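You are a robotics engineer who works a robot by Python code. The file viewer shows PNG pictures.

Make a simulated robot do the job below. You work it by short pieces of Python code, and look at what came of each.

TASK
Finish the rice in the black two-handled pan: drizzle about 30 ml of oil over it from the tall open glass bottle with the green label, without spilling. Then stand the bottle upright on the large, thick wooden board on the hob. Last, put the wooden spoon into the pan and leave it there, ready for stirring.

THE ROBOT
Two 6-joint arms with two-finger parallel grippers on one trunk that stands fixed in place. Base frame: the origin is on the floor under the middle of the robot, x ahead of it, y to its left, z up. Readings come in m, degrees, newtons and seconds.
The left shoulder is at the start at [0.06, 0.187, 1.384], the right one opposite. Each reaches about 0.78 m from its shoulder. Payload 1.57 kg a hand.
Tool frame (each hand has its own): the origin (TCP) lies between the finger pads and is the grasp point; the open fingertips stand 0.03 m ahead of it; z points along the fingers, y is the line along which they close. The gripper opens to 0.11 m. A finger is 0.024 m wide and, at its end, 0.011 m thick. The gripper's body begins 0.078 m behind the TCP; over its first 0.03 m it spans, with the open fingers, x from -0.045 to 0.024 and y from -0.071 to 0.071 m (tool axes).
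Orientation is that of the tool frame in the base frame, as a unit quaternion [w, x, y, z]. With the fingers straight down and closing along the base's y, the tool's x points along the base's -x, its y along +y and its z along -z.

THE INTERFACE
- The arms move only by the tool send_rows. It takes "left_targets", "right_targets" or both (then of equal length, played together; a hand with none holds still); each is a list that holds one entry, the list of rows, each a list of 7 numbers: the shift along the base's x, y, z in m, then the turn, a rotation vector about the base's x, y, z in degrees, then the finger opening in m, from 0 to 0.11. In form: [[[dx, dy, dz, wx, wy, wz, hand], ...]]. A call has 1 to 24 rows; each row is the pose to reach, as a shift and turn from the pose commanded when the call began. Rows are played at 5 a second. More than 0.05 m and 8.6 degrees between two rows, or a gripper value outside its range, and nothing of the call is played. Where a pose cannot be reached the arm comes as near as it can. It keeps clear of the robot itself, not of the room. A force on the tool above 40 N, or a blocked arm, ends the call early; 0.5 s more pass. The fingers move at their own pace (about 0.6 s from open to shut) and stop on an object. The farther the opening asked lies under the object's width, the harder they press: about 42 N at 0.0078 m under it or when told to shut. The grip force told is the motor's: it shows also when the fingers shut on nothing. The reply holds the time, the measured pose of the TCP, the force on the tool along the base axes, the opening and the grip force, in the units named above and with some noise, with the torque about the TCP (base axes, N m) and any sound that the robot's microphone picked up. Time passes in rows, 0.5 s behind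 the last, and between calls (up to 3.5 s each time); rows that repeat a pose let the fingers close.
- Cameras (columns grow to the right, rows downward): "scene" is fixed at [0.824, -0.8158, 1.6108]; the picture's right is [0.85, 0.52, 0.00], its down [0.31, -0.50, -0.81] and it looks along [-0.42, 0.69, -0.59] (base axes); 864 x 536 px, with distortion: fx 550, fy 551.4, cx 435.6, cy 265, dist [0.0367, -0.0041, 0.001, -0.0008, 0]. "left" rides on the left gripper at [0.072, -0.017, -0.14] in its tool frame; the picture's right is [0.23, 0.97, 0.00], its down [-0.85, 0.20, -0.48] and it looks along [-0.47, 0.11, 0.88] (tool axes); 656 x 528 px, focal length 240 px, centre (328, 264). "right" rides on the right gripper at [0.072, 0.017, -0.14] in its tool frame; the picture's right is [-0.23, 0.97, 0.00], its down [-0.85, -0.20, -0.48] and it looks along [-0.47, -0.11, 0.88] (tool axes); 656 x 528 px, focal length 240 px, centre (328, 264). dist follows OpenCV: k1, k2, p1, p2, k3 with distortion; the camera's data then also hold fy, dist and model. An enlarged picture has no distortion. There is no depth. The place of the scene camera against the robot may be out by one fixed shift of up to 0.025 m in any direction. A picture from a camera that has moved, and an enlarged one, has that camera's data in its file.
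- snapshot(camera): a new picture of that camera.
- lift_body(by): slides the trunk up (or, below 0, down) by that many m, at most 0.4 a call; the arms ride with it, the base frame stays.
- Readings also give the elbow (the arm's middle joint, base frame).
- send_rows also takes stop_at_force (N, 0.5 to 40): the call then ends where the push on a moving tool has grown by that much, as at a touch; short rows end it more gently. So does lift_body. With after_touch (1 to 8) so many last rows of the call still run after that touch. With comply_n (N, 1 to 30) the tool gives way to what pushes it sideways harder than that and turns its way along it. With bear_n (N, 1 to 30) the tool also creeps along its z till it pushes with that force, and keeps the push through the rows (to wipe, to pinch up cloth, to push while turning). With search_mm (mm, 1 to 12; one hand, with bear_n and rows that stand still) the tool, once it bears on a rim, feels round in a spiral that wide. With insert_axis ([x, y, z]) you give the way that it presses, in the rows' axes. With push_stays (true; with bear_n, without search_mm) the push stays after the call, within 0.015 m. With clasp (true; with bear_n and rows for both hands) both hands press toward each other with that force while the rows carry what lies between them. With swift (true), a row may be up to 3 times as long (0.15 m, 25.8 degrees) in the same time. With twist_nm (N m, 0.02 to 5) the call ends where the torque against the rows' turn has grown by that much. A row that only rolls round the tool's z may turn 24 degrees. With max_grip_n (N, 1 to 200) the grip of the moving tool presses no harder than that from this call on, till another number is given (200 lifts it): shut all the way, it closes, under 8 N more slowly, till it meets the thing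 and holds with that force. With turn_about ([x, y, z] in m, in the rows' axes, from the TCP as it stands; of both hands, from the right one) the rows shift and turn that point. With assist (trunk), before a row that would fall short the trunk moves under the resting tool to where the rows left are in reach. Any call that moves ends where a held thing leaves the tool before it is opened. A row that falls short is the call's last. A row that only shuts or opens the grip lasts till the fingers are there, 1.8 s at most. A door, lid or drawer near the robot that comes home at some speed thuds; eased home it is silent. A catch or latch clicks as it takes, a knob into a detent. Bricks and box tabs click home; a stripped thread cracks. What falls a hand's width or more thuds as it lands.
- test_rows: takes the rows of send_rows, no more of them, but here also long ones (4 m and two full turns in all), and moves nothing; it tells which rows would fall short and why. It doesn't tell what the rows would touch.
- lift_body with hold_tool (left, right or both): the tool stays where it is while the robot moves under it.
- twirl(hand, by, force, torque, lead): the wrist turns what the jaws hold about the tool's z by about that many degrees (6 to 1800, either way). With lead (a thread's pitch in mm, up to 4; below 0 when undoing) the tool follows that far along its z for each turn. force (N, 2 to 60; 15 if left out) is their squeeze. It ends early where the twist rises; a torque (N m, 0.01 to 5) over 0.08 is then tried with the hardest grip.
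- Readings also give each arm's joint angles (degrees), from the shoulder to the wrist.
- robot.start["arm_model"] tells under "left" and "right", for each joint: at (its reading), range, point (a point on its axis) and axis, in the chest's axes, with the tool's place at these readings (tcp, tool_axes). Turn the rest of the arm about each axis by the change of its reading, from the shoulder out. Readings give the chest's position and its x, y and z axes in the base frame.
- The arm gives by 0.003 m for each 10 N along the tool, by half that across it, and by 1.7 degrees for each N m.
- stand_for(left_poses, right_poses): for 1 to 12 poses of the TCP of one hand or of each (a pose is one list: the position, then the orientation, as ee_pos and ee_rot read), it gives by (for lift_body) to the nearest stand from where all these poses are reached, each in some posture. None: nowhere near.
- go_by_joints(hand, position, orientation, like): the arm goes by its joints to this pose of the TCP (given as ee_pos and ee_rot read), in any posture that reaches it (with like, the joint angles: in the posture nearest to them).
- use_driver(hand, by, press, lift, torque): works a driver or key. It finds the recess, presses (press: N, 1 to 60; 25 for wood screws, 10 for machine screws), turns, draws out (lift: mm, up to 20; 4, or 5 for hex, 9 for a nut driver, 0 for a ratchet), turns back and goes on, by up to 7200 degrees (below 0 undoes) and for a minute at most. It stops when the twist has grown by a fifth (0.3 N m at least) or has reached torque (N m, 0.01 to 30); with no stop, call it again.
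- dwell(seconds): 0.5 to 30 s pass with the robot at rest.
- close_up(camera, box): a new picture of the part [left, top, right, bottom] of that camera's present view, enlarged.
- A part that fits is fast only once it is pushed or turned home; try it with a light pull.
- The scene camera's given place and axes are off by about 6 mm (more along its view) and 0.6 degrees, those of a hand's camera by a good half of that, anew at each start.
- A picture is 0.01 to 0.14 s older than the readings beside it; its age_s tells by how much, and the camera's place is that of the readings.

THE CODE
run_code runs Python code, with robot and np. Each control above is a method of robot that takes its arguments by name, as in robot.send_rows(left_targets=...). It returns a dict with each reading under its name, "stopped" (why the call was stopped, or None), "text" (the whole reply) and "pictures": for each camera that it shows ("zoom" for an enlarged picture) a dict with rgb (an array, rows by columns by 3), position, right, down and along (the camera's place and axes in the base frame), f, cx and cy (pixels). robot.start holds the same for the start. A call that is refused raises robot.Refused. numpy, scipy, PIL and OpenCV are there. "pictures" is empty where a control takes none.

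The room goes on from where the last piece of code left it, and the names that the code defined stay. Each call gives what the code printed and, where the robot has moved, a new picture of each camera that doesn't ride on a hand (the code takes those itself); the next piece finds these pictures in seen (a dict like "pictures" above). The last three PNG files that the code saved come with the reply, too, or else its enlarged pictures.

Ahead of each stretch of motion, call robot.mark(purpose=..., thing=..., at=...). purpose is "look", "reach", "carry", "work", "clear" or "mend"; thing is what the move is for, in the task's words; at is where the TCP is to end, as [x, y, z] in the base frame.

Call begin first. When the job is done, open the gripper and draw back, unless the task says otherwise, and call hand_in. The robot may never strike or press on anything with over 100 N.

Request:
begin()

```text
The code runs in /workdir/runs/start0.
clock: 0.0
left_ee_pos: [0.4385, 0.1165, 1.2414]
left_ee_rot: [0.0, 0.0, 1.0, 0.0]
left_contact_force: [0.2, 0.3, -0.2]
left_torque: [-0.02, -0.01, 0.01]
left_opening: 0.1101
left_gripper_force: 0.1
left_joint angles: [-10.6, 28.8, 0.0, 100.3, 0.1, 50.9, 10.5]
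left_elbow: [0.2232, 0.1586, 1.6179]
right_ee_pos: [0.2984, -0.4475, 1.3159]
right_ee_rot: [-0.001, 0.0, 1.0, 0.0]
right_contact_force: [-0.3, -0.5, 0.3]
right_torque: [0.01, 0.02, 0.0]
right_opening: 0.1101
right_gripper_force: 0.0
right_joint angles: [47.4, 16.5, 0.0, 101.1, 0.0, 62.4, -47.4]
right_elbow: [0.135, -0.2702, 1.6485]
trunk travel left (down, up): [-0.912, 0.078]
chest position: [0.0017, -0.0004, 1.3831]
chest axes: [[1.0, 0.0, -0.001], [0.0, 1.0, 0.0009], [0.001, -0.0009, 1.0]]
at 0 s; pictures: scene
```

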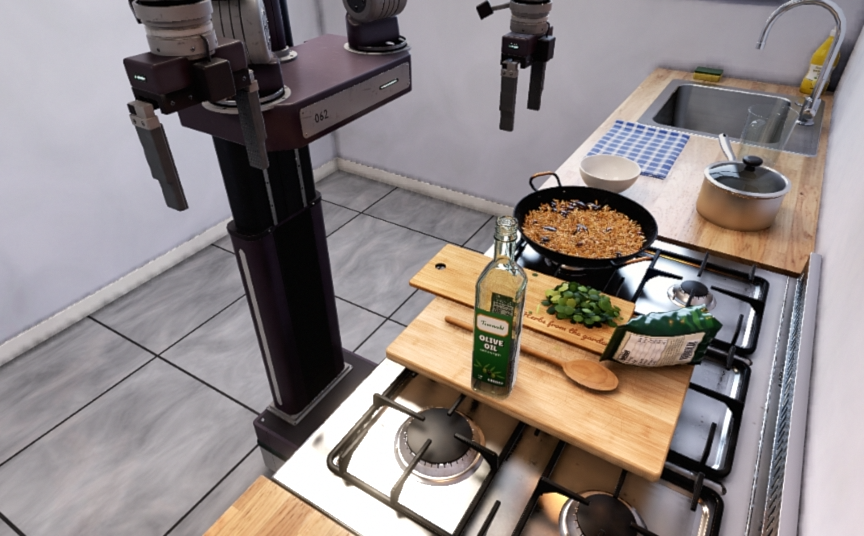

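```python
from PIL import Image
import json
print({k:(v if k!='pictures' else None) for k,v in robot.start.items() if k!='text'})
def save(p,name):
    Image.fromarray(p['rgb']).save(name)
def info(p):
    return {k:v for k,v in p.items() if k!='rgb'}
S0=robot.start['pictures']['scene']; print(info(S0))
L0=robot.snapshot(camera='left')['pictures']['left']; R0=robot.snapshot(camera='right')['pictures']['right']
print(info(L0),info(R0))
save(L0,'L0.png');save(R0,'R0.png')
Z0=robot.close_up(camera='scene',box=[380,160,740,440])['pictures']['zoom'];print(info(Z0));save(Z0,'Z0.png')
```

```text
{'stopped': None, 'clock': 0.0, 'left_ee_pos': [0.4385, 0.1165, 1.2414], 'left_ee_rot': [0.0, 0.0, 1.0, 0.0], 'left_contact_force': [0.2, 0.3, -0.2], 'left_torque': [-0.02, -0.01, 0.01], 'left_opening': 0.1101, 'left_gripper_force': 0.1, 'left_joint angles': [-10.6, 28.8, 0.0, 100.3, 0.1, 50.9, 10.5], 'left_elbow': [0.2232, 0.1586, 1.6179], 'right_ee_pos': [0.2984, -0.4475, 1.3159], 'right_ee_rot': [-0.001, 0.0, 1.0, 0.0], 'right_contact_force': [-0.3, -0.5, 0.3], 'right_torque': [0.01, 0.02, 0.0], 'right_opening': 0.1101, 'right_gripper_force': 0.0, 'right_joint angles': [47.4, 16.5, 0.0, 101.1, 0.0, 62.4, -47.4], 'right_elbow': [0.135, -0.2702, 1.6485], 'trunk travel left (down, up)': [-0.912, 0.078], 'chest position': [0.0017, -0.0004, 1.3831], 'chest axes': [[1.0, 0.0, -0.001], [0.0, 1.0, 0.0009], [0.001, -0.0009, 1.0]], 'pictures': None, 'arm_model': {'left': {'at': [-10.55, 28.85, 0.0, 100.27, 0.1, 50.87, 10.48], 'range': [[-129.0, 129.0], [-18.0, 155.0], [0.0, 0.0], [2.0, 147.0], [-164.0, 164.0], [-55.0, 115.0], [-172.0, 172.0]], 'point': [[0.0588, 0.1885, -0.0998], [0.0587, 0.1886, 0.0002], [0.0992, 0.1811, 0.0753], [0.2227, 0.1582, 0.2345], [0.3048, 0.1429, 0.2098], [0.4352,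 0.1185, 0.1021], [0.4353, 0.1183, 0.0321]], 'axis': [[-0.001, 0.0009, 1.0], [0.1831, 0.9831, -0.0007], [0.0, 0.0, 0.0], [0.1831, 0.9831, -0.0007], [-0.7634, 0.1426, 0.63], [0.182, 0.9833, -0.002], [-0.001, 0.0023, 1.0]], 'slides': [False, False, False, False, False, False, False], 'tcp': [0.4355, 0.118, -0.1409], 'tool_axes': [[-1.0, 0.0001, -0.001], [0.0001, 1.0, -0.0023], [0.001, -0.0023, -1.0]]}, 'right': {'at': [47.39, 16.48, 0.0, 101.12, 0.0, 62.39, -47.39], 'range': [[-129.0, 129.0], [-18.0, 155.0], [0.0, 0.0], [2.0, 147.0], [-164.0, 164.0], [-55.0, 115.0], [-172.0, 172.0]], 'point': [[0.0588, -0.1863, -0.0994], [0.0587, -0.1862, 0.0006], [0.075, -0.204, 0.0828], [0.1349, -0.2692, 0.2652], [0.1937, -0.333, 0.2576], [0.2963, -0.4445, 0.1787], [0.2963, -0.4446, 0.1087]], 'axis': [[0.001, -0.0009, -1.0], [0.736, 0.677, 0.0001], [0.0, 0.0, 0.0], [0.736, 0.677, 0.0001], [0.6004, -0.6527, -0.4621], [0.736, 0.677, 0.0001], [0.001, -0.001, -1.0]], 'slides': [False, False, False, False, False, False, False], 'tcp': [0.2965, -0.4448, -0.0643], 'tool_axes': [[-1.0, 0.0, -0.001], [0.0, 1.0, -0.001], [0.001, -0.001, -1.0]]}}}
{'position': array([ 0.824 , -0.8158,  1.6108]), 'right': array([0.8537, 0.5208, 0.    ]), 'down': array([ 0.3057, -0.501 , -0.8096]), 'along': array([-0.4216,  0.6912, -0.5869]), 'f': 550.0, 'cx': 435.6, 'cy': 265.0, 'fy': 551.4, 'dist': array([ 0.0367, -0.0041,  0.001 , -0.0008,  0.    ]), 'model': 'radial', 'age_s': 0.115}
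{'position': array([0.366 , 0.0996, 1.3826]), 'right': array([-0.2262,  0.9741, -0.0014]), 'down': array([0.8555, 0.1993, 0.478 ]), 'along': array([ 0.4659,  0.1069, -0.8784]), 'f': 240.1, 'cx': 328.0, 'cy': 264.0, 'age_s': 0.102} {'position': array([ 0.2275, -0.4309,  1.4572]), 'right': array([ 2.269e-01,  9.739e-01, -9.000e-04]), 'down': array([ 0.8553, -0.1989,  0.4784]), 'along': array([ 0.4657, -0.1093, -0.8782]), 'f': 240.1, 'cx': 328.0, 'cy': 264.0, 'age_s': 0.106}
{'position': array([ 0.824 , -0.8158,  1.6108]), 'right': array([0.8537, 0.5208, 0.    ]), 'down': array([ 0.3057, -0.501 , -0.8096]), 'along': array([-0.4216,  0.6912, -0.5869]), 'f': 1062.9, 'cx': 194.2, 'cy': 202.0, 'age_s': 0.115}
at 0 s; pictures: L0.png, R0.png, Z0.png
```

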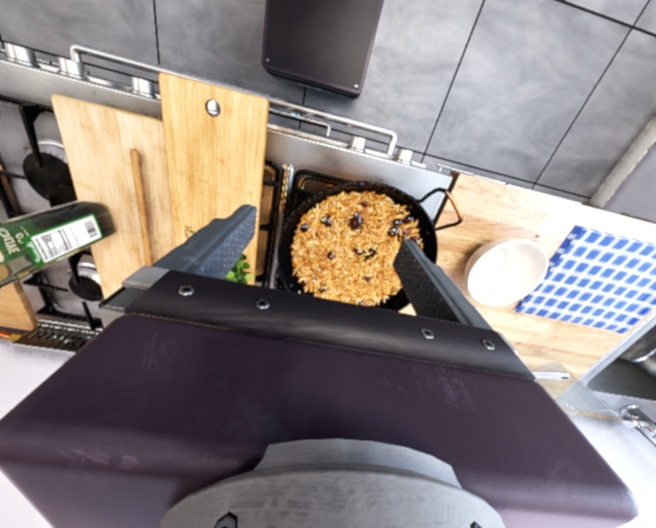

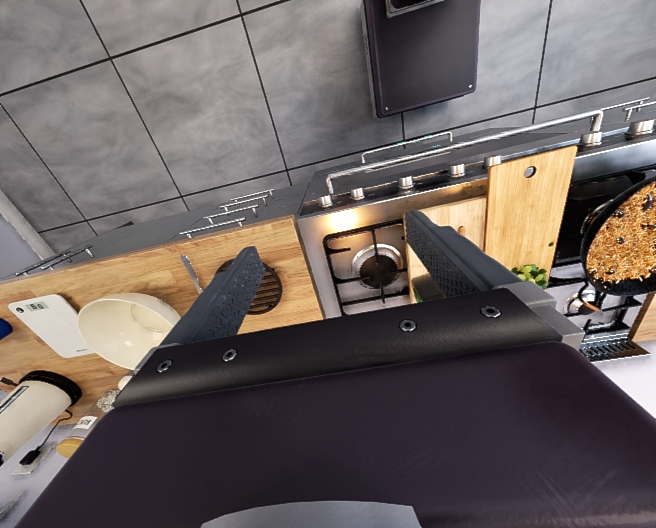

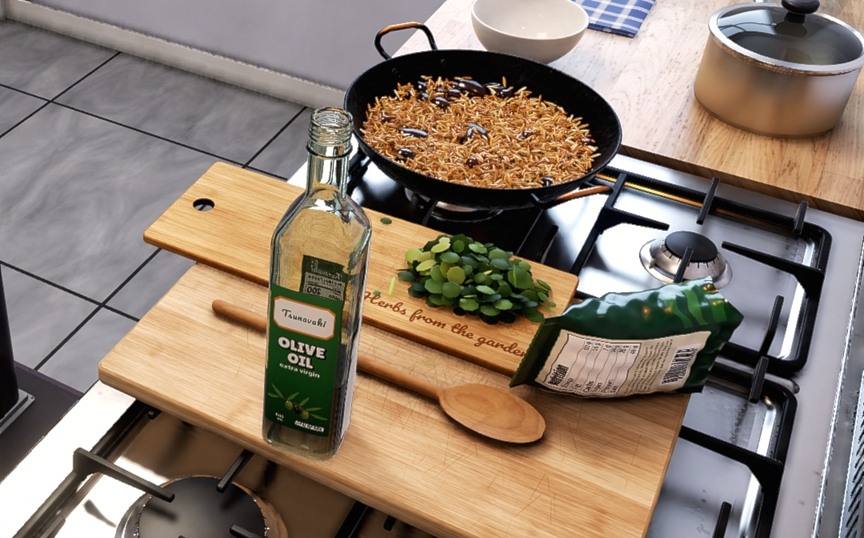

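```python
Z1=robot.close_up(camera='scene',box=[430,205,570,405])['pictures']['zoom'];print(info(Z1),Z1['rgb'].shape);save(Z1,'Z1.png')
Z2=robot.close_up(camera='left',box=[0,60,280,330])['pictures']['zoom'];print(info(Z2),Z2['rgb'].shape);save(Z2,'Z2.png')
Z3=robot.close_up(camera='right',box=[396,120,656,330])['pictures']['zoom'];print(info(Z3),Z3['rgb'].shape);save(Z3,'Z3.png')
```

```text
{'position': array([ 0.824 , -0.8158,  1.6108]), 'right': array([0.8537, 0.5208, 0.    ]), 'down': array([ 0.3057, -0.501 , -0.8096]), 'along': array([-0.4216,  0.6912, -0.5869]), 'f': 1485.6, 'cx': 258.3, 'cy': 161.6, 'age_s': 0.115} (538, 864, 3)
{'position': array([0.366 , 0.0996, 1.3826]), 'right': array([-0.2262,  0.9741, -0.0014]), 'down': array([0.8555, 0.1993, 0.478 ]), 'along': array([ 0.4659,  0.1069, -0.8784]), 'f': 469.5, 'cx': 641.4, 'cy': 398.9, 'age_s': 0.102} (528, 656, 3)
{'position': array([ 0.2275, -0.4309,  1.4572]), 'right': array([ 2.269e-01,  9.739e-01, -9.000e-04]), 'down': array([ 0.8553, -0.1989,  0.4784]), 'along': array([ 0.4657, -0.1093, -0.8782]), 'f': 603.7, 'cx': -168.7, 'cy': 362.1, 'age_s': 0.106} (528, 656, 3)
at 0 s; pictures: Z1.png, Z2.png, Z3.png
```

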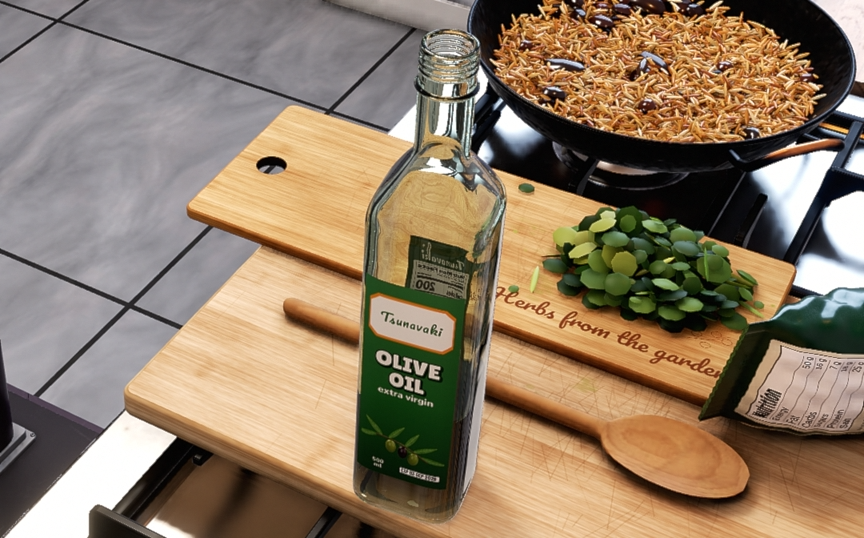

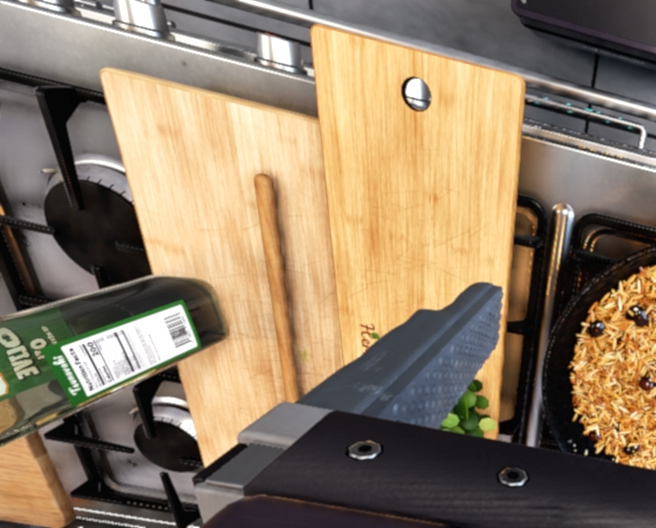

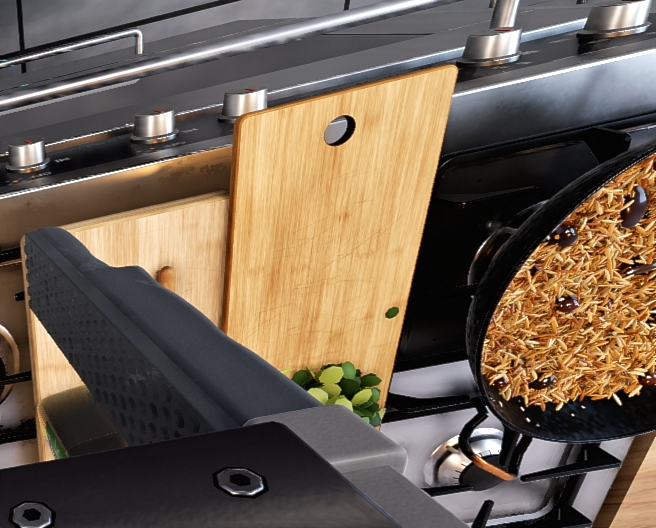

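```python
import cv2
from scipy.spatial.transform import Rotation as Rot
np.set_printoptions(precision=4,suppress=True,linewidth=150)
def ray(p,u,v):
    if 'dist' in p and p.get('dist') is not None:
        K=np.array([[p['f'],0,p['cx']],[0,p.get('fy',p['f']),p['cy']],[0,0,1]])
        x,y=cv2.undistortPoints(np.array([[[u,v]]],float),K,np.array(p['dist']))[0,0]
    else:
        x=(u-p['cx'])/p['f'];y=(v-p['cy'])/p['f']
    d=np.array(p['right'])*x+np.array(p['down'])*y+np.array(p['along'])
    return np.array(p['position'],float),d/np.linalg.norm(d)
def proj(p,X):
    X=np.atleast_2d(X)-p['position']
    x=X@p['right']/(X@p['along']);y=X@p['down']/(X@p['along'])
    if p.get('dist') is not None:
        k1,k2,p1,p2,k3=p['dist'];r2=x*x+y*y;s=1+k1*r2+k2*r2*r2
        x,y=x*s+2*p1*x*y+p2*(r2+2*x*x),y*s+p1*(r2+2*y*y)+2*p2*x*y
    return np.stack([x*p['f']+p['cx'],y*p.get('fy',p['f'])+p['cy']],1)
def tri(*obs):
    A=np.zeros((3,3));b=np.zeros(3);rs=[ray(*o) for o in obs]
    for o,d in rs:
        M=np.eye(3)-np.outer(d,d);A+=M;b+=M@o
    X=np.linalg.solve(A,b)
    return X,[np.round((np.eye(3)-np.outer(d,d))@(X-o),4) for o,d in rs]
def onz(p,u,v,z):
    o,d=ray(p,u,v);return o+d*(z-o[2])/d[2]
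F={'hole':[(Z1,271,164.5),(Z2,416.5,94),(Z3,339.5,130.5)],
 'spoon end':[(Z1,287,306),(Z2,262,176),(Z3,166,268)],
 'thin c1':[(Z1,186,207),(Z2,311,24),(Z3,239,115)],
 'thin c2':[(Z1,290,104),(Z2,525,76),(Z3,458,63)],
 'leaf':[(Z1,526,187.5),(Z3,392,313)],
 'thick c':[(Z1,123,390),(Z2,101,68)]}
for k,o in F.items():
    print(k,*tri(*o))
    if len(o)==3: print('   hands only',*tri(*o[1:]))
```

```text
hole [ 0.3758 -0.0689  0.974 ] [array([-0.0018, -0.0026, -0.0018]), array([ 0.0034, -0.0003,  0.0002]), array([-0.0016,  0.0029,  0.0017])]
   hands only [ 0.3751 -0.0706  0.9712] [array([ 0.0026, -0.0007,  0.0003]), array([-0.0026,  0.0007, -0.0003])]
spoon end [ 0.4608 -0.1912  0.9692] [array([-0.0022, -0.0029, -0.0016]), array([ 0.0038, -0.0001,  0.0009]), array([-0.0016,  0.003 ,  0.0007])]
   hands only [ 0.4601 -0.1934  0.9669] [array([ 0.0026, -0.0006,  0.001 ]), array([-0.0026,  0.0006, -0.001 ])]
thin c1 [ 0.3493 -0.1415  0.9716] [array([-0.002 , -0.0034, -0.0021]), array([ 0.0022, -0.0002,  0.    ]), array([-0.0002,  0.0036,  0.002 ])]
   hands only [ 0.3484 -0.1438  0.9679] [array([ 0.0015, -0.0004,  0.0002]), array([-0.0015,  0.0004, -0.0002])]
thin c2 [0.3469 0.0074 0.9733] [array([-0.002 , -0.0026, -0.0019]), array([ 0.0034, -0.0001, -0.0002]), array([-0.0014,  0.0027,  0.0021])]
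   hands only [0.3459 0.0061 0.9703] [array([ 0.0026, -0.0007,  0.    ]), array([-0.0026,  0.0007, -0.    ])]
leaf [ 0.5474 -0.0021  0.9768] [array([-0.0008, -0.0021, -0.0024]), array([0.0008, 0.0021, 0.0024])]
thick c [ 0.41   -0.2994  0.9623] [array([-0.0013, -0.0006,  0.0004]), array([ 0.0013,  0.0006, -0.0004])]
at 0 s; pictures: none, as the robot has not moved
```

```python
Z4=robot.close_up(camera='scene',box=[495,160,675,290])['pictures']['zoom'];save(Z4,'Z4.png')
Z5=robot.close_up(camera='left',box=[265,160,475,330])['pictures']['zoom'];save(Z5,'Z5.png')
Z6=robot.close_up(camera='scene',box=[440,300,560,400])['pictures']['zoom'];save(Z6,'Z6.png')
```

```text
at 0 s; pictures: Z4.png, Z5.png, Z6.png
```

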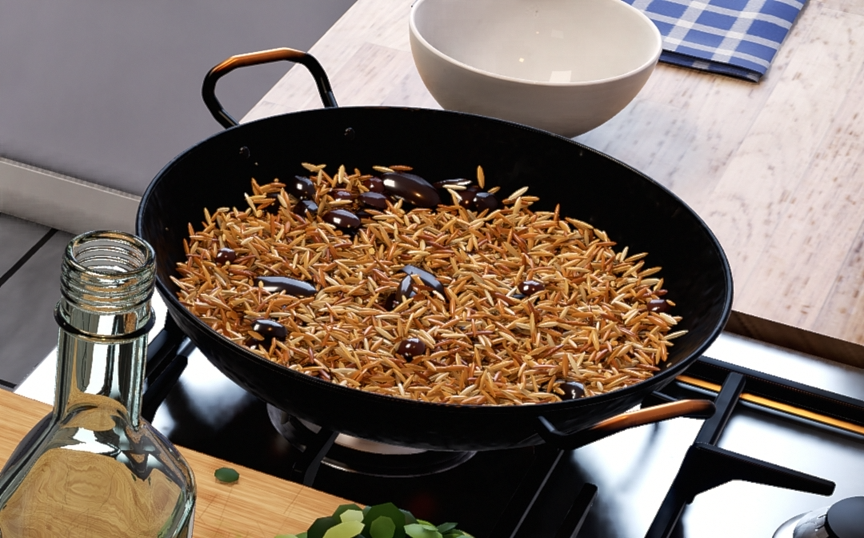

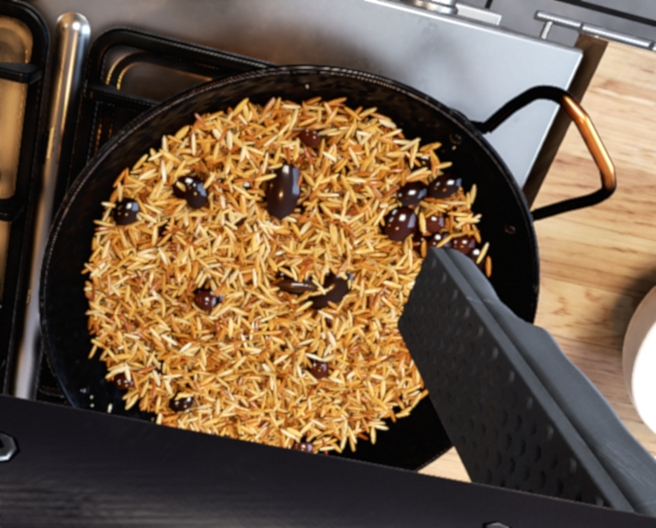

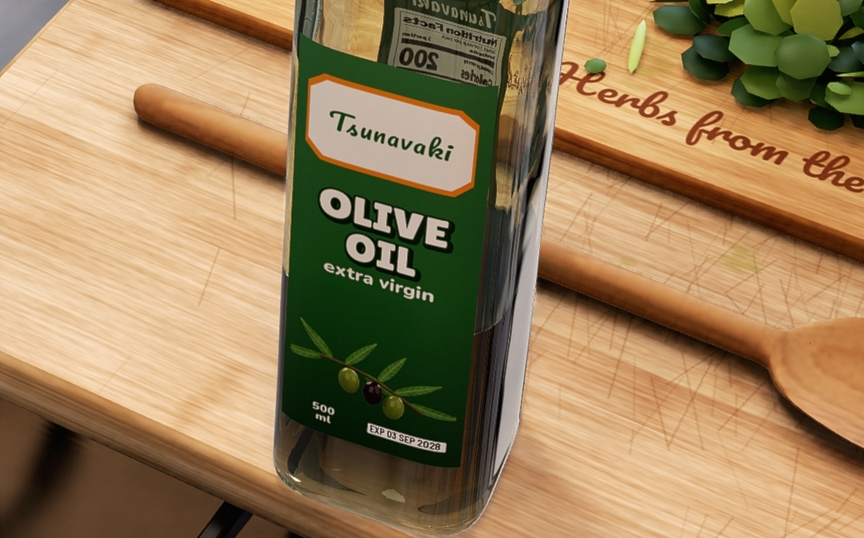

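```python
from scipy.optimize import least_squares
F.update({'ol1':[(Z4,268,331),(Z5,125,211),(Z3,563,235)],
 'ol2':[(Z4,412,348),(Z5,206,299),(Z3,567,304)],
 'ol3':[(Z4,285,287),(Z5,284,190),(Z3,635,205)],
 'ol4':[(Z4,342,221),(Z5,400,223)],
 'ol5':[(Z4,570,391),(Z5,181,403),(Z3,543,381)],
 'ol6':[(Z4,531,289),(Z5,319,368)],
 'riv1':[(Z4,244,153),(Z5,456,139)],'riv2':[(Z4,350,132),(Z5,510,229)]})
for k,o in F.items(): print(k,*tri(*o))
def which(p):
    P=p['position']
    return 0 if P[0]>0.8 else (1 if P[1]>0 else 2)
def corr(p,c):
    q=dict(p);R=Rot.from_rotvec(c[3:6]).as_matrix()
    q['position']=np.array(p['position'])+c[:3]
    for k in('right','down','along'):q[k]=R@np.array(p[k])
    return q
keys=list(F)
def res(x):
    c=x[:18].reshape(3,6);X=x[18:].reshape(-1,3);r=[]
    for i,k in enumerate(keys):
        for p,u,v in F[k]:
            r+=list((proj(corr(p,c[which(p)]),X[i])[0]-[u,v])/2.0)
    sg=np.array([[.012]*3+[.008]*3,[.003]*3+[.005]*3,[.003]*3+[.005]*3])
    return np.r_[r,(c/sg).ravel()]
x0=np.r_[np.zeros(18),np.concatenate([tri(*F[k])[0] for k in keys])]
s=least_squares(res,x0);C=s.x[:18].reshape(3,6);print(C,s.cost)
for k,X in zip(keys,s.x[18:].reshape(-1,3)):print(k,X)
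```

```text
hole [ 0.3758 -0.0689  0.974 ] [array([-0.0018, -0.0026, -0.0018]), array([ 0.0034, -0.0003,  0.0002]), array([-0.0016,  0.0029,  0.0017])]
spoon end [ 0.4608 -0.1912  0.9692] [array([-0.0022, -0.0029, -0.0016]), array([ 0.0038, -0.0001,  0.0009]), array([-0.0016,  0.003 ,  0.0007])]
thin c1 [ 0.3493 -0.1415  0.9716] [array([-0.002 , -0.0034, -0.0021]), array([ 0.0022, -0.0002,  0.    ]), array([-0.0002,  0.0036,  0.002 ])]
thin c2 [0.3469 0.0074 0.9733] [array([-0.002 , -0.0026, -0.0019]), array([ 0.0034, -0.0001, -0.0002]), array([-0.0014,  0.0027,  0.0021])]
leaf [ 0.5474 -0.0021  0.9768] [array([-0.0008, -0.0021, -0.0024]), array([0.0008, 0.0021, 0.0024])]
thick c [ 0.41   -0.2994  0.9623] [array([-0.0013, -0.0006,  0.0004]), array([ 0.0013,  0.0006, -0.0004])]
ol1 [0.5123 0.1017 0.9876] [array([-0.0115, -0.0051, -0.002 ]), array([-0.0027,  0.0095, -0.0012]), array([ 0.0143, -0.0044,  0.0032])]
ol2 [0.5774 0.1545 0.9657] [array([-0.0051, -0.0042, -0.0045]), array([0.0064, 0.0025, 0.0034]), array([-0.0014,  0.0017,  0.001 ])]
ol3 [0.4977 0.1837 0.9613] [array([-0.0057, -0.0041, -0.0035]), array([0.0055, 0.0031, 0.0022]), array([0.0002, 0.001 , 0.0013])]
ol4 [0.5008 0.2565 0.9666] [array([-0.006 , -0.0037, -0.0032]), array([0.006 , 0.0037, 0.0032])]
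ol5 [0.6574 0.1563 0.9671] [array([-0.0046, -0.0038, -0.0047]), array([0.0058, 0.0026, 0.0043]), array([-0.0013,  0.0012,  0.0004])]
ol6 [0.6107 0.2414 0.9652] [array([-0.006 , -0.004 , -0.0047]), array([0.006 , 0.004 , 0.0047])]
riv1 [0.4407 0.2584 0.9919] [array([-0.0051, -0.003 , -0.0021]), array([0.0051, 0.003 , 0.0021])]
riv2 [0.4823 0.3088 0.9919] [array([-0.0058, -0.0036, -0.0035]), array([0.0058, 0.0036, 0.0035])]
[[-0.0059  0.005  -0.0143  0.0003 -0.0015  0.0058]
 [ 0.0005  0.001   0.002  -0.0036 -0.003   0.0024]
 [-0.0001 -0.0013 -0.0011 -0.0005  0.0032 -0.0045]] 118.86182574108881
hole [ 0.3757 -0.0734  0.9694]
spoon end [ 0.461  -0.1959  0.9664]
thin c1 [ 0.3493 -0.1461  0.9675]
thin c2 [0.3464 0.0035 0.9678]
leaf [ 0.5437 -0.0115  0.9768]
thick c [ 0.4118 -0.3063  0.96  ]
ol1 [0.5141 0.0977 0.9858]
ol2 [0.5753 0.1508 0.9625]
ol3 [0.4962 0.1806 0.9569]
ol4 [0.498  0.2546 0.9604]
ol5 [0.6542 0.1519 0.9651]
ol6 [0.6074 0.2383 0.9619]
riv1 [0.4376 0.2577 0.9837]
riv2 [0.4789 0.3074 0.9855]
at 0 s; pictures: none, as the robot has not moved
```

```python
F['ol1']=F['ol1'][:2]
F['ol7']=[(Z5,190,191),(Z3,563,235)]
keys=list(F)
x0=np.r_[np.zeros(18),np.concatenate([tri(*F[k])[0] for k in keys])]
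s=least_squares(res,x0);C=s.x[:18].reshape(3,6);print(C,s.cost)
for k,X in zip(keys,s.x[18:].reshape(-1,3)):print(k,X)
print(np.round(s.fun*2,1))
def cc(p): return corr(p,C[which(p)])
rim=[(Z4,[(137,222),(160,172),(200,142),(260,119),(340,106),(420,107),(500,119),(600,152),(680,199),(722,248),(733,292),(720,335),(690,365),(640,387),(560,404),(480,407),(400,399),(300,373),(220,337),(170,295)]),
     (Z5,[(40,300),(52,225),(90,160),(150,110),(220,78),(310,64),(390,80),(460,118),(510,175),(535,235),(539,290),(48,360),(420,469)])]
def rres(x):
    r=[]
    for p,pts in rim:
        for u,v in pts:
            P=onz(cc(p),u,v,x[2]);r.append(np.hypot(*(P[:2]-x[:2]))-x[3])
    return np.array(r)
s2=least_squares(rres,[.56,.2,1,.14]);print('pan',s2.x,np.round(s2.fun*1000,1))
```

```text
[[-0.0035  0.0012 -0.0117 -0.0024  0.0004  0.0028]
 [ 0.0013  0.0005  0.0023  0.0001 -0.0025  0.0001]
 [-0.0011 -0.0005 -0.0016 -0.0034  0.0024  0.0006]] 5.2988271305834145
hole [ 0.3751 -0.0724  0.9667]
spoon end [ 0.4609 -0.1956  0.9638]
thin c1 [ 0.3486 -0.1455  0.965 ]
thin c2 [0.3456 0.0049 0.9647]
leaf [ 0.5441 -0.0063  0.9702]
thick c [ 0.4116 -0.3068  0.9573]
ol1 [0.5209 0.093  0.9839]
ol2 [0.5769 0.1532 0.9587]
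ol3 [0.4971 0.1834 0.9531]
ol4 [0.5003 0.257  0.9566]
ol5 [0.6565 0.1543 0.9613]
ol6 [0.6105 0.24   0.9581]
riv1 [0.4394 0.2603 0.9801]
riv2 [0.4813 0.3106 0.9816]
ol7 [0.5079 0.1275 0.9598]
[ 0.8 -0.1 -0.5  0.1 -0.3 -0.9  0.1 -0.1  0.  -0.  -0.1 -0.  -1.   0.6  0.5 -0.4  0.8  1.3  1.1 -0.1 -0.8  0.4 -0.2 -1.4  0.4 -0.6 -0.6 -0.4  0.4
  0.1 -0.1 -0.4 -1.2  0.3  0.4  1.4 -0.3  0.7 -0.4  0.6  0.8 -0.6 -0.8 -0.6  1.   0.3 -1.1  1.1 -0.4  0.1  0.1  0.5  0.7 -0.2 -0.6 -0.8  0.3 -0.5
 -0.4  0.2  0.2  0.6  1.2 -0.3 -0.3 -1.1  0.2 -0.1 -0.1 -0.2  0.2 -0.5  0.   0.8 -0.6  0.2 -1.9 -0.6  0.1  0.7  0.9  0.3  1.5  0.1 -1.   0.  -0.7
 -0.4 -1.1 -1.4  0.9  0.3]
pan [0.564  0.1995 0.9935 0.1473] [ 0.5 -0.4 -0.9 -0.9  0.   0.  -0.  -0.9 -0.1  0.1  0.1  1.2  1.8  0.2 -0.9 -1.3 -1.3 -1.2  0.5 -0.2 -0.7  0.8  1.2  0.3  0.3  1.1  0.2  0.  -0.3
  0.3  0.5  0.1 -0.3]
at 0 s; pictures: none, as the robot has not moved
```

```python
for z in (0.97,0.98):
    a=onz(cc(Z6),283,413,z);b=onz(cc(Z6),461,467,z);print(a,b,np.linalg.norm(b-a),np.degrees(np.arctan2(*(b-a)[[1,0]])))
for z in (1.1,1.11,1.12):
    a=onz(cc(Z6),300,35,z);b=onz(cc(Z6),499,87,z);print(a,b,np.linalg.norm(b-a),np.degrees(np.arctan2(*(b-a)[[1,0]])))
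for z in (0.98,0.99):
    a=onz(cc(Z2),181,300,z);b=onz(cc(Z2),198,346,z);print('back',a,b,np.linalg.norm(b-a),np.degrees(np.arctan2(*(b-a)[[1,0]])))
for z in (1.08,1.09):
    a=onz(cc(Z2),60,347,z);b=onz(cc(Z2),75,398,z);print('back',a,b,np.linalg.norm(b-a),np.degrees(np.arctan2(*(b-a)[[1,0]])))
for z in (1.2,1.21,1.22,1.23,1.24):print('mouth',onz(cc(Z4),109,256,z),np.linalg.norm(onz(cc(Z4),65,254,z)-onz(cc(Z4),153,258,z)))
Z7=robot.close_up(camera='left',box=[0,180,130,300])['pictures']['zoom'];save(Z7,'Z7.png')
Z8=robot.close_up(camera='scene',box=[460,208,550,308])['pictures']['zoom'];save(Z8,'Z8.png')
Z9=robot.close_up(camera='right',box=[396,240,496,320])['pictures']['zoom'];save(Z9,'Z9.png')
```

```text
[ 0.5656 -0.2943  0.97  ] [ 0.6169 -0.2861  0.97  ] 0.051983756256418205 9.064400957831399
[ 0.5696 -0.3026  0.98  ] [ 0.6201 -0.2945  0.98  ] 0.05115746972608281 9.064400957831323
[ 0.56   -0.2852  1.1   ] [ 0.6125 -0.2768  1.1   ] 0.053189607436422745 9.052731577363923
[ 0.5652 -0.2958  1.11  ] [ 0.6167 -0.2876  1.11  ] 0.0521239505149023 9.052731577364007
[ 0.5704 -0.3064  1.12  ] [ 0.6209 -0.2983  1.12  ] 0.05105829359338174 9.052731577364113
back [ 0.5787 -0.269   0.98  ] [ 0.6223 -0.2638  0.98  ] 0.04388728034719408 6.828792645924273
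back [ 0.5735 -0.2599  0.99  ] [ 0.616  -0.2548  0.99  ] 0.042803421019704656 6.828792645924173
back [ 0.5821 -0.2683  1.08  ] [ 0.6247 -0.2719  1.08  ] 0.042711142956850745 -4.754982249498749
back [ 0.5751 -0.2562  1.09  ] [ 0.6162 -0.2597  1.09  ] 0.041310395308986864 -4.754982249498813
mouth [ 0.5638 -0.2107  1.2   ] 0.029128531309246204
mouth [ 0.5703 -0.2258  1.21  ] 0.028398721676508976
mouth [ 0.5767 -0.2409  1.22  ] 0.027668912043771844
mouth [ 0.5831 -0.2561  1.23  ] 0.026939102411034616
mouth [ 0.5896 -0.2712  1.24  ] 0.026209292778297383
at 0 s; pictures: Z7.png, Z8.png, Z9.png
```

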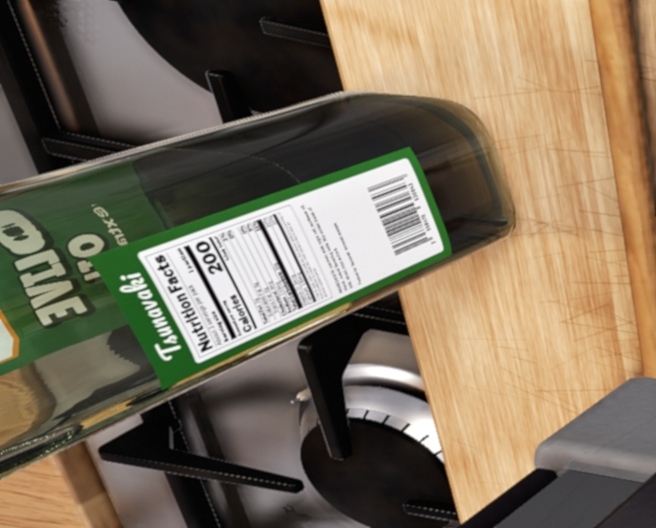

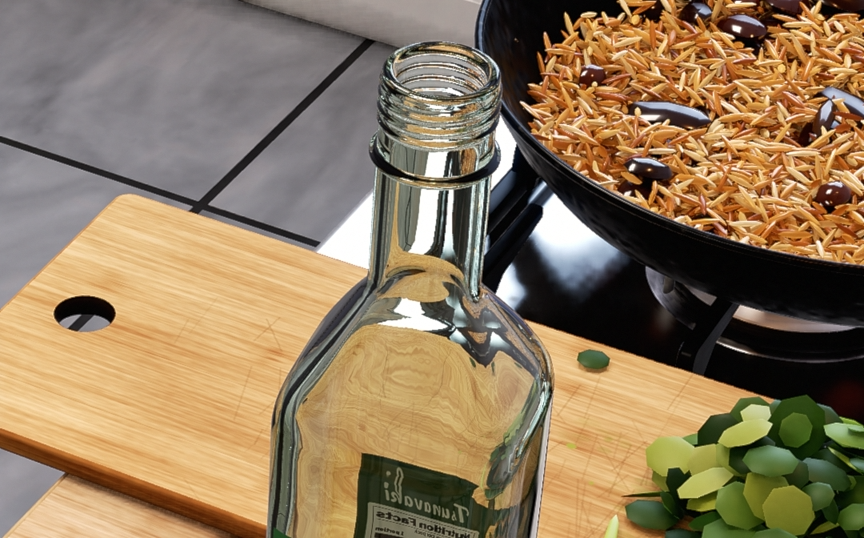

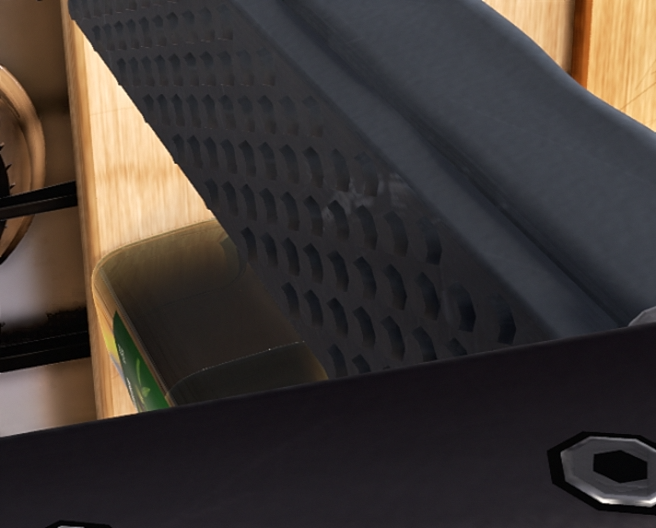

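```python
sil=[(Z6,[(296,0),(286,150),(280,300),(274,450),(568,0),(551,160),(535,300),(519,430)]),
     (Z7,[(0,186),(170,141),(335,93),(0,478),(200,382),(400,289),(505,238)]),
     (Z9,[(100,325),(138,410)]),(Z8,[(272,430),(268,530),(553,400),(541,530)])]
def sres(x):
    cx,cy,w,rc=x;yaw=np.radians(9.05);r=[]
    e1=np.array([np.cos(yaw),np.sin(yaw)]);e2=np.array([-e1[1],e1[0]])
    for p,pts in sil:
        for u,v in pts:
            o,d=ray(cc(p),u,v);n=np.array([-d[1],d[0]]);n/=np.linalg.norm(n)
            r.append(abs(n@(np.array([cx,cy])-o[:2]))-((w-rc)*(abs(n@e1)+abs(n@e2))+rc))
    return np.r_[r,(rc-0.011)*0.2]
s3=least_squares(sres,[.59,-.265,.03,.01]);print(s3.x,np.round(s3.fun*1000,1))
bx,by,bw,brc=s3.x
def onvert(p,u,v,xy):
    o,d=ray(cc(p),u,v);t=((xy-o[:2])@d[:2])/(d[:2]@d[:2]);return o+t*d
print('mouth',onvert(Z8,442,78,np.array([bx,by])))
def rsq(w,rc,n=8):
    P=[]
    for k,(sx,sy) in enumerate([(1,1),(-1,1),(-1,-1),(1,-1)]):
        for a in np.linspace(0,np.pi/2,n)+k*np.pi/2:P.append([sx*(w-rc)+rc*np.cos(a),sy*(w-rc)+rc*np.sin(a)])
    return np.array(P)
def ringpts(z,w,rc):
    a=np.radians(9.05);R=np.array([[np.cos(a),-np.sin(a)],[np.sin(a),np.cos(a)]])
    P=rsq(w,rc)@R.T+[bx,by];return np.c_[P,np.full(len(P),z)]
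def over(p,polys,name,c=True):
    im=p['rgb'].copy()
    for P in polys:
        cv2.polylines(im,[np.round(proj(cc(p) if c else p,P)*8).astype(np.int32)],True,(255,0,255),1,cv2.LINE_AA,3)
    Image.fromarray(im).save(name)
polys=[ringpts(z,bw,brc) for z in (0.956,1.03,1.15)]+[ringpts(1.237,.0135,.0135),ringpts(1.18,.0135,.0135)]
over(Z1,polys,'o1.png');over(Z7,polys,'o2.png');over(Z9,polys,'o3.png')
```

```text
[ 0.5945 -0.279   0.0296  0.0091] [ 0.4  0.9  0.5 -0.1 -0.8 -0.1  0.2  0.2 -1.  -1.4 -0.5  0.2 -0.1  0.5  0.1 -0.9  1.2  0.6  0.3 -0.6  0.4 -0.4]
mouth [ 0.5935 -0.2794  1.2448]
at 0 s; pictures: o1.png, o2.png, o3.png
```

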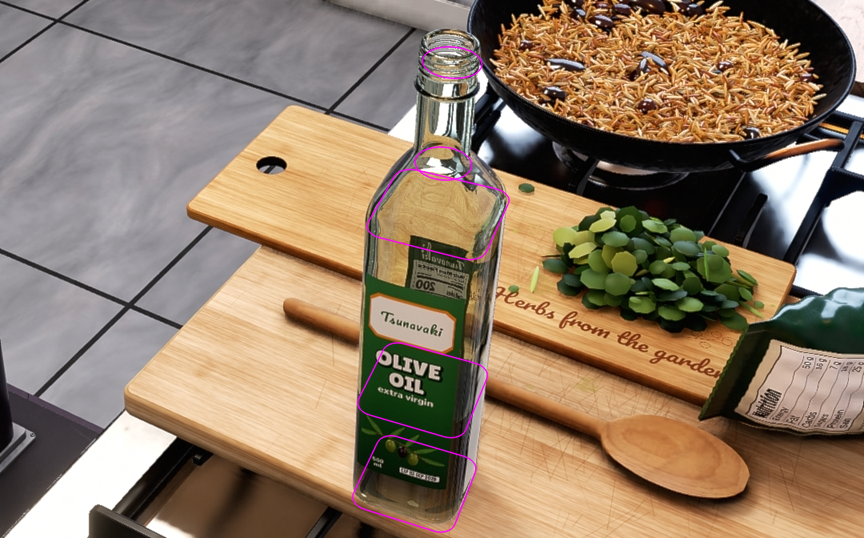

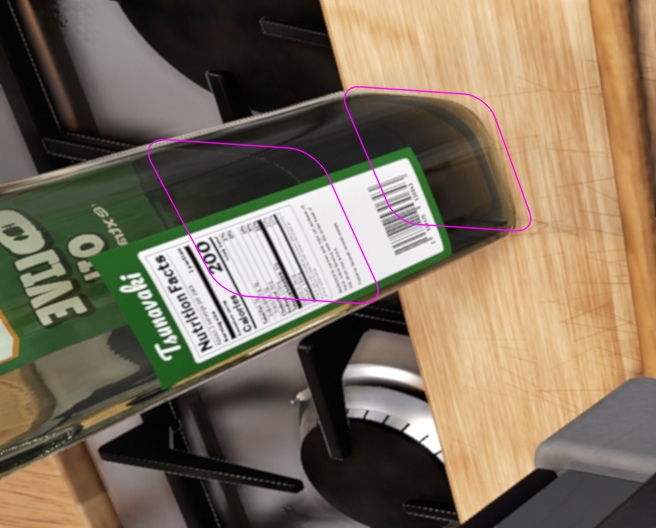

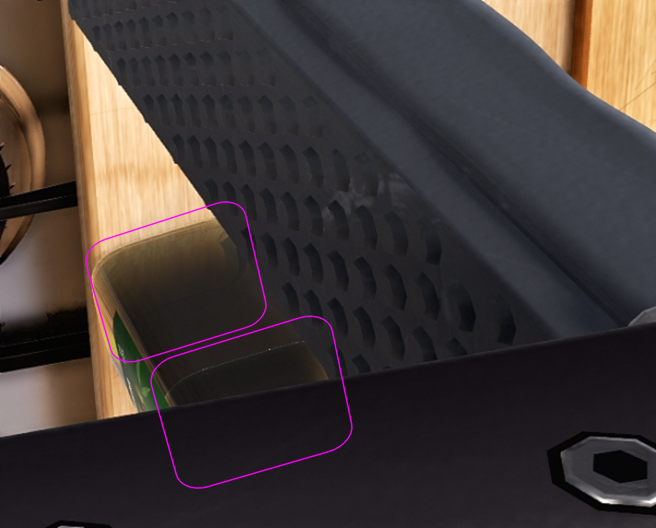

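```python
print('board',[onz(cc(S0),u,v,0.957) for u,v in [(386,351),(657,477),(693,366)]])
print('spoon',[onz(cc(Z1),u,v,z) for u,v,z in [(284,306,.964),(490,386,.964),(603,430,.966),(748,482,.972),(675,455,.972),(680,420,.972),(665,488,.972)]])
print('spoon L',[onz(cc(Z2),u,v,z) for u,v,z in [(262,174,.964),(277,290,.964),(292,398,.964)]])
print('herbs',[onz(cc(Z1),u,v,z) for u,v,z in [(545,265,.97),(760,305,.97),(650,325,.97),(640,215,.99)]])
print('pan handle',[onz(cc(Z4),u,v,z) for u,v,z in [(545,425,.985),(700,407,1.01)]], tri((cc(Z4),650,414),(cc(Z3),492,468)))
AM=robot.start['arm_model']
CH0=np.array(robot.start['chest position']);CA=np.array(robot.start['chest axes']).T
def fk(h,q,dz=0,full=False):
    m=AM[h];R=np.eye(3);t=np.zeros(3);pts=[]
    for i in range(7):
        a=np.array(m['axis'][i]);p=np.array(m['point'][i]);pts.append(R@p+t)
        if np.linalg.norm(a)<.5:continue
        Ri=Rot.from_rotvec(a/np.linalg.norm(a)*np.radians(q[i]-m['at'][i])).as_matrix()
        t=t+R@(p-Ri@p);R=R@Ri
    o=CH0+[0,0,dz]
    P=CA@(R@np.array(m['tcp'])+t)+o;RR=CA@R@np.array(m['tool_axes']).T
    if full:return P,RR,[CA@p+o for p in pts]
    return P,RR
idx=[0,1,3,4,5,6]
def ik(h,P,R,q0,dz=0):
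    def f(x):
        q=np.zeros(7);q[idx]=x;p,r=fk(h,q,dz)
        return np.r_[p-P,Rot.from_matrix(r@R.T).as_rotvec()*0.2]
    s=least_squares(f,np.array(q0,float)[idx],method='lm');q=np.zeros(7);q[idx]=s.x
    return q,np.linalg.norm(s.fun)
qR0=robot.start['right_joint angles'];qL0=robot.start['left_joint angles']
print(fk('right',qR0),fk('left',qL0))
def Rz(a):return Rot.from_euler('z',a,degrees=True).as_matrix()
def Ry(a):return Rot.from_euler('y',a,degrees=True).as_matrix()
def Rx(a):return Rot.from_euler('x',a,degrees=True).as_matrix()
def side(yaw,phi,top):
    return Rz(yaw)@Ry(90+phi)@(Rz(180) if top else np.eye(3))
B=np.array([bx,by,1.075])
for dz in(0,-.1,-.2,-.3):
  for phi in(0,15,25):
    qa,ea=ik('right',B,side(9,phi,False),[25,50,0,100,-40,-50,0],dz)
    qb,eb=ik('right',B,side(9,phi,True),qa+[0,0,0,0,-180*np.sign(qa[4]),-2*qa[5],0],dz)
    print(dz,phi,np.round(qa),round(ea,4),np.round(qb),round(eb,4))
```

```text
board [array([ 0.4134, -0.3081,  0.957 ]), array([ 0.8437, -0.3087,  0.957 ]), array([ 0.8445, -0.0812,  0.957 ])]
spoon [array([ 0.4594, -0.1968,  0.964 ]), array([ 0.602 , -0.1942,  0.964 ]), array([ 0.6735, -0.1949,  0.966 ]), array([ 0.7575, -0.1961,  0.972 ]), array([ 0.7165, -0.1978,  0.972 ]), array([ 0.71  , -0.1701,  0.972 ]), array([ 0.7198, -0.2243,  0.972 ])]
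spoon L [array([ 0.4593, -0.1952,  0.964 ]), array([ 0.5573, -0.1964,  0.964 ]), array([ 0.672 , -0.1967,  0.964 ])]
herbs [array([ 0.5884, -0.0786,  0.97  ]), array([ 0.7202, -0.0442,  0.97  ]), array([ 0.667 , -0.0986,  0.97  ]), array([ 0.6294, -0.021 ,  0.99  ])]
pan handle [array([0.6607, 0.085 , 0.985 ]), array([0.722 , 0.0979, 1.01  ])] (array([0.7047, 0.0789, 1.0113]), [array([-0., -0., -0.]), array([0., 0., 0.])])
(array([ 0.2981, -0.4452,  1.3181]), array([[-1.    , -0.    , -0.0001],
       [ 0.    ,  1.    ,  0.    ],
       [ 0.0001,  0.    , -1.    ]])) (array([0.4368, 0.1174, 1.2421]), array([[-1.    ,  0.0006, -0.0002],
       [ 0.0006,  1.    , -0.0014],
       [ 0.0002, -0.0014, -1.    ]]))
0 0 [ 24.  95.   0.  83. -33. -89.   1.] 0.0 [ 24.  95.   0.  83. 147.  89.   1.] 0.0
0 15 [ 23.  82.   0.  96. -32. -74.   1.] 0.0 [ 23.  82.   0.  96. 148.  73.   1.] 0.0
0 25 [ 22.  75.   0. 100. -32. -61.   3.] 0.0 [ 22.  75.   0. 100. 148.  60.   3.] 0.0
-0.1 0 [ 24.  75.   0. 104. -33. -89.   0.] 0.0 [ 24.  75.   0. 104. 147.  89.   0.] 0.0
-0.1 15 [ 23.  63.   0. 111. -33. -70.   3.] 0.0 [ 23.  63.   0. 111. 147.  70.   3.] 0.0
-0.1 25 [ 22.  56.   0. 112. -35. -55.   8.] 0.0 [ 22.  56.   0. 112. 145.  55.   8.] 0.0
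-0.2 0 [ 24.  55.   0. 117. -33. -83.   4.] 0.0 [ 24.  55.   0. 117. 147.  83.   4.] 0.0
-0.2 15 [ 23.  44.   0. 119. -36. -60.  11.] 0.0 [ 23.  44.   0. 119. 144.  60.  11.] 0.0
-0.2 25 [ 22.  38.   0. 116. -42. -44.  19.] 0.0 [ 22.  38.   0. 116. 138.  44.  19.] 0.0
-0.3 0 [ 24.  36.   0. 122. -35. -71.  13.] 0.0 [ 24.  36.   0. 122. 145.  71.  13.] 0.0
-0.3 15 [ 23.  26.   0. 119. -45. -47.  25.] 0.0 [ 23.  26.   0. 118. 135.  47.  25.] 0.0
-0.3 25 [ 22.  23.   0. 113. -61. -32.  42.] 0.0 [ 22.  23.   0. 113. 119.  32.  42.] 0.0
at 0 s; pictures: none, as the robot has not moved
```

```python
ZB=0.957; G=0.115; HB=0.288
BY=9.0
Pg=np.array([bx,by,ZB+G]);Rg=side(BY,0,True)
Rbt=side(0,0,True)
def pourpose(mouth,yaw,th):
    Rb=Rz(yaw)@Rx(-th);return np.array(mouth)-Rb[:,2]*(HB-G),Rb@Rbt
qg,_=ik('right',Pg,Rg,[24,95,0,83,147,89,1])
Ppre=Pg-Rg[:,2]*0.10+[0,0,0.01]
qpre,_=ik('right',Ppre,Rg,qg);print(qg,qpre)
for yaw in(30,35,40,45):
    P,R=pourpose([.564,.195,1.09],yaw,90);print(yaw,P,np.round(ik('right',P,R,qg+[-35,0,0,0,10,0,-90])[0]))
def handpts(P,R,o=0.11):
    L=[[x,s*(o/2+t),z] for x in(-.012,.012) for s in(-1,1) for t in(0,.012) for z in(.03,0,-.04)]
    L+=[[x,y,z] for x in(-.045,.024) for y in(-.071,0,.071) for z in(-.078,-.108)]+[[.09,0,-.14]]
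    return P+np.array(L)@R.T
def dbottle(X,c=None):
    c=np.array([bx,by]) if c is None else c
    Y=(X-[c[0],c[1],0])@Rz(BY)
    w=np.interp(Y[:,2],[1.155,1.19],[.03,.015])
    d=np.maximum(np.abs(Y[:,:2])-w[:,None],0)
    return np.sqrt((d**2).sum(1)+np.maximum(Y[:,2]-1.245,0)**2).min()
prev=None
for s_ in np.linspace(0,1,13):
    q=np.array(qR0)*(1-s_)+qpre*s_;P,R,pts=fk('right',q,0,True)
    print(round(s_,2),P,R[:,2],pts[5],round(dbottle(handpts(P,R)),3),None if prev is None else round(np.degrees(Rot.from_matrix(R@prev.T).magnitude()),1));prev=R
```

```text
[ 23.9205  95.6403   0.      82.6617 147.0693  88.5688   0.929 ] [ 36.7917  93.5572   0.     102.8703 133.0177 101.3671 -11.9274]
30 [0.6505 0.0452 1.09  ] [-16.  97.   0.  63. 165.  71. -85.]
35 [0.6632 0.0533 1.09  ] [-14. 100.   0.  54. 157.  66. -80.]
40 [0.6752 0.0625 1.09  ] [-12. 105.   0.  40. 147.  59. -72.]
45 [0.6863 0.0727 1.09  ] [-11. 116.   0.  14. 134.  49. -56.]
0.0 [ 0.2981 -0.4452  1.3181] [-0.0001  0.     -1.    ] [ 0.2982 -0.4452  1.5611] 0.287 None
0.08 [ 0.318  -0.3965  1.284 ] [ 0.0162  0.2373 -0.9713] [ 0.3141 -0.4541  1.5201] 0.246 15.7
0.17 [ 0.3386 -0.3488  1.2612] [ 0.0481  0.4542 -0.8896] [ 0.327  -0.4592  1.4774] 0.21 15.7
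0.25 [ 0.3608 -0.3059  1.2478] [ 0.0996  0.6362 -0.7651] [ 0.3366 -0.4604  1.4337] 0.179 15.7
0.33 [ 0.3847 -0.2705  1.2407] [ 0.1727  0.772  -0.6117] [ 0.3428 -0.458   1.3894] 0.152 15.6
0.42 [ 0.4101 -0.2445  1.2368] [ 0.2673  0.8543 -0.4458] [ 0.3452 -0.4521  1.3452] 0.126 15.5
0.5 [ 0.4361 -0.2288  1.2325] [ 0.38    0.8803 -0.284 ] [ 0.3439 -0.4428  1.3016] 0.098 15.3
0.58 [ 0.4612 -0.2234  1.2246] [ 0.5047  0.8516 -0.1419] [ 0.3386 -0.4304  1.2591] 0.067 15.0
0.67 [ 0.4833 -0.2271  1.2105] [ 0.6331  0.7734 -0.0318] [ 0.3295 -0.4151  1.2183] 0.035 14.7
0.75 [ 0.5    -0.2383  1.189 ] [0.7553 0.6543 0.0381] [ 0.3165 -0.3974  1.1797] 0.012 14.2
0.83 [ 0.509  -0.2549  1.1595] [0.861  0.5044 0.0645] [ 0.2998 -0.3775  1.1438] 0.004 13.7
0.92 [ 0.5081 -0.2744  1.1232] [0.9409 0.3349 0.0496] [ 0.2794 -0.3558  1.1111] 0.015 13.2
1.0 [ 0.4957 -0.2947  1.082 ] [0.9877 0.1564 0.    ] [ 0.2557 -0.3328  1.082 ] 0.047 12.6
at 0 s; pictures: none, as the robot has not moved
```

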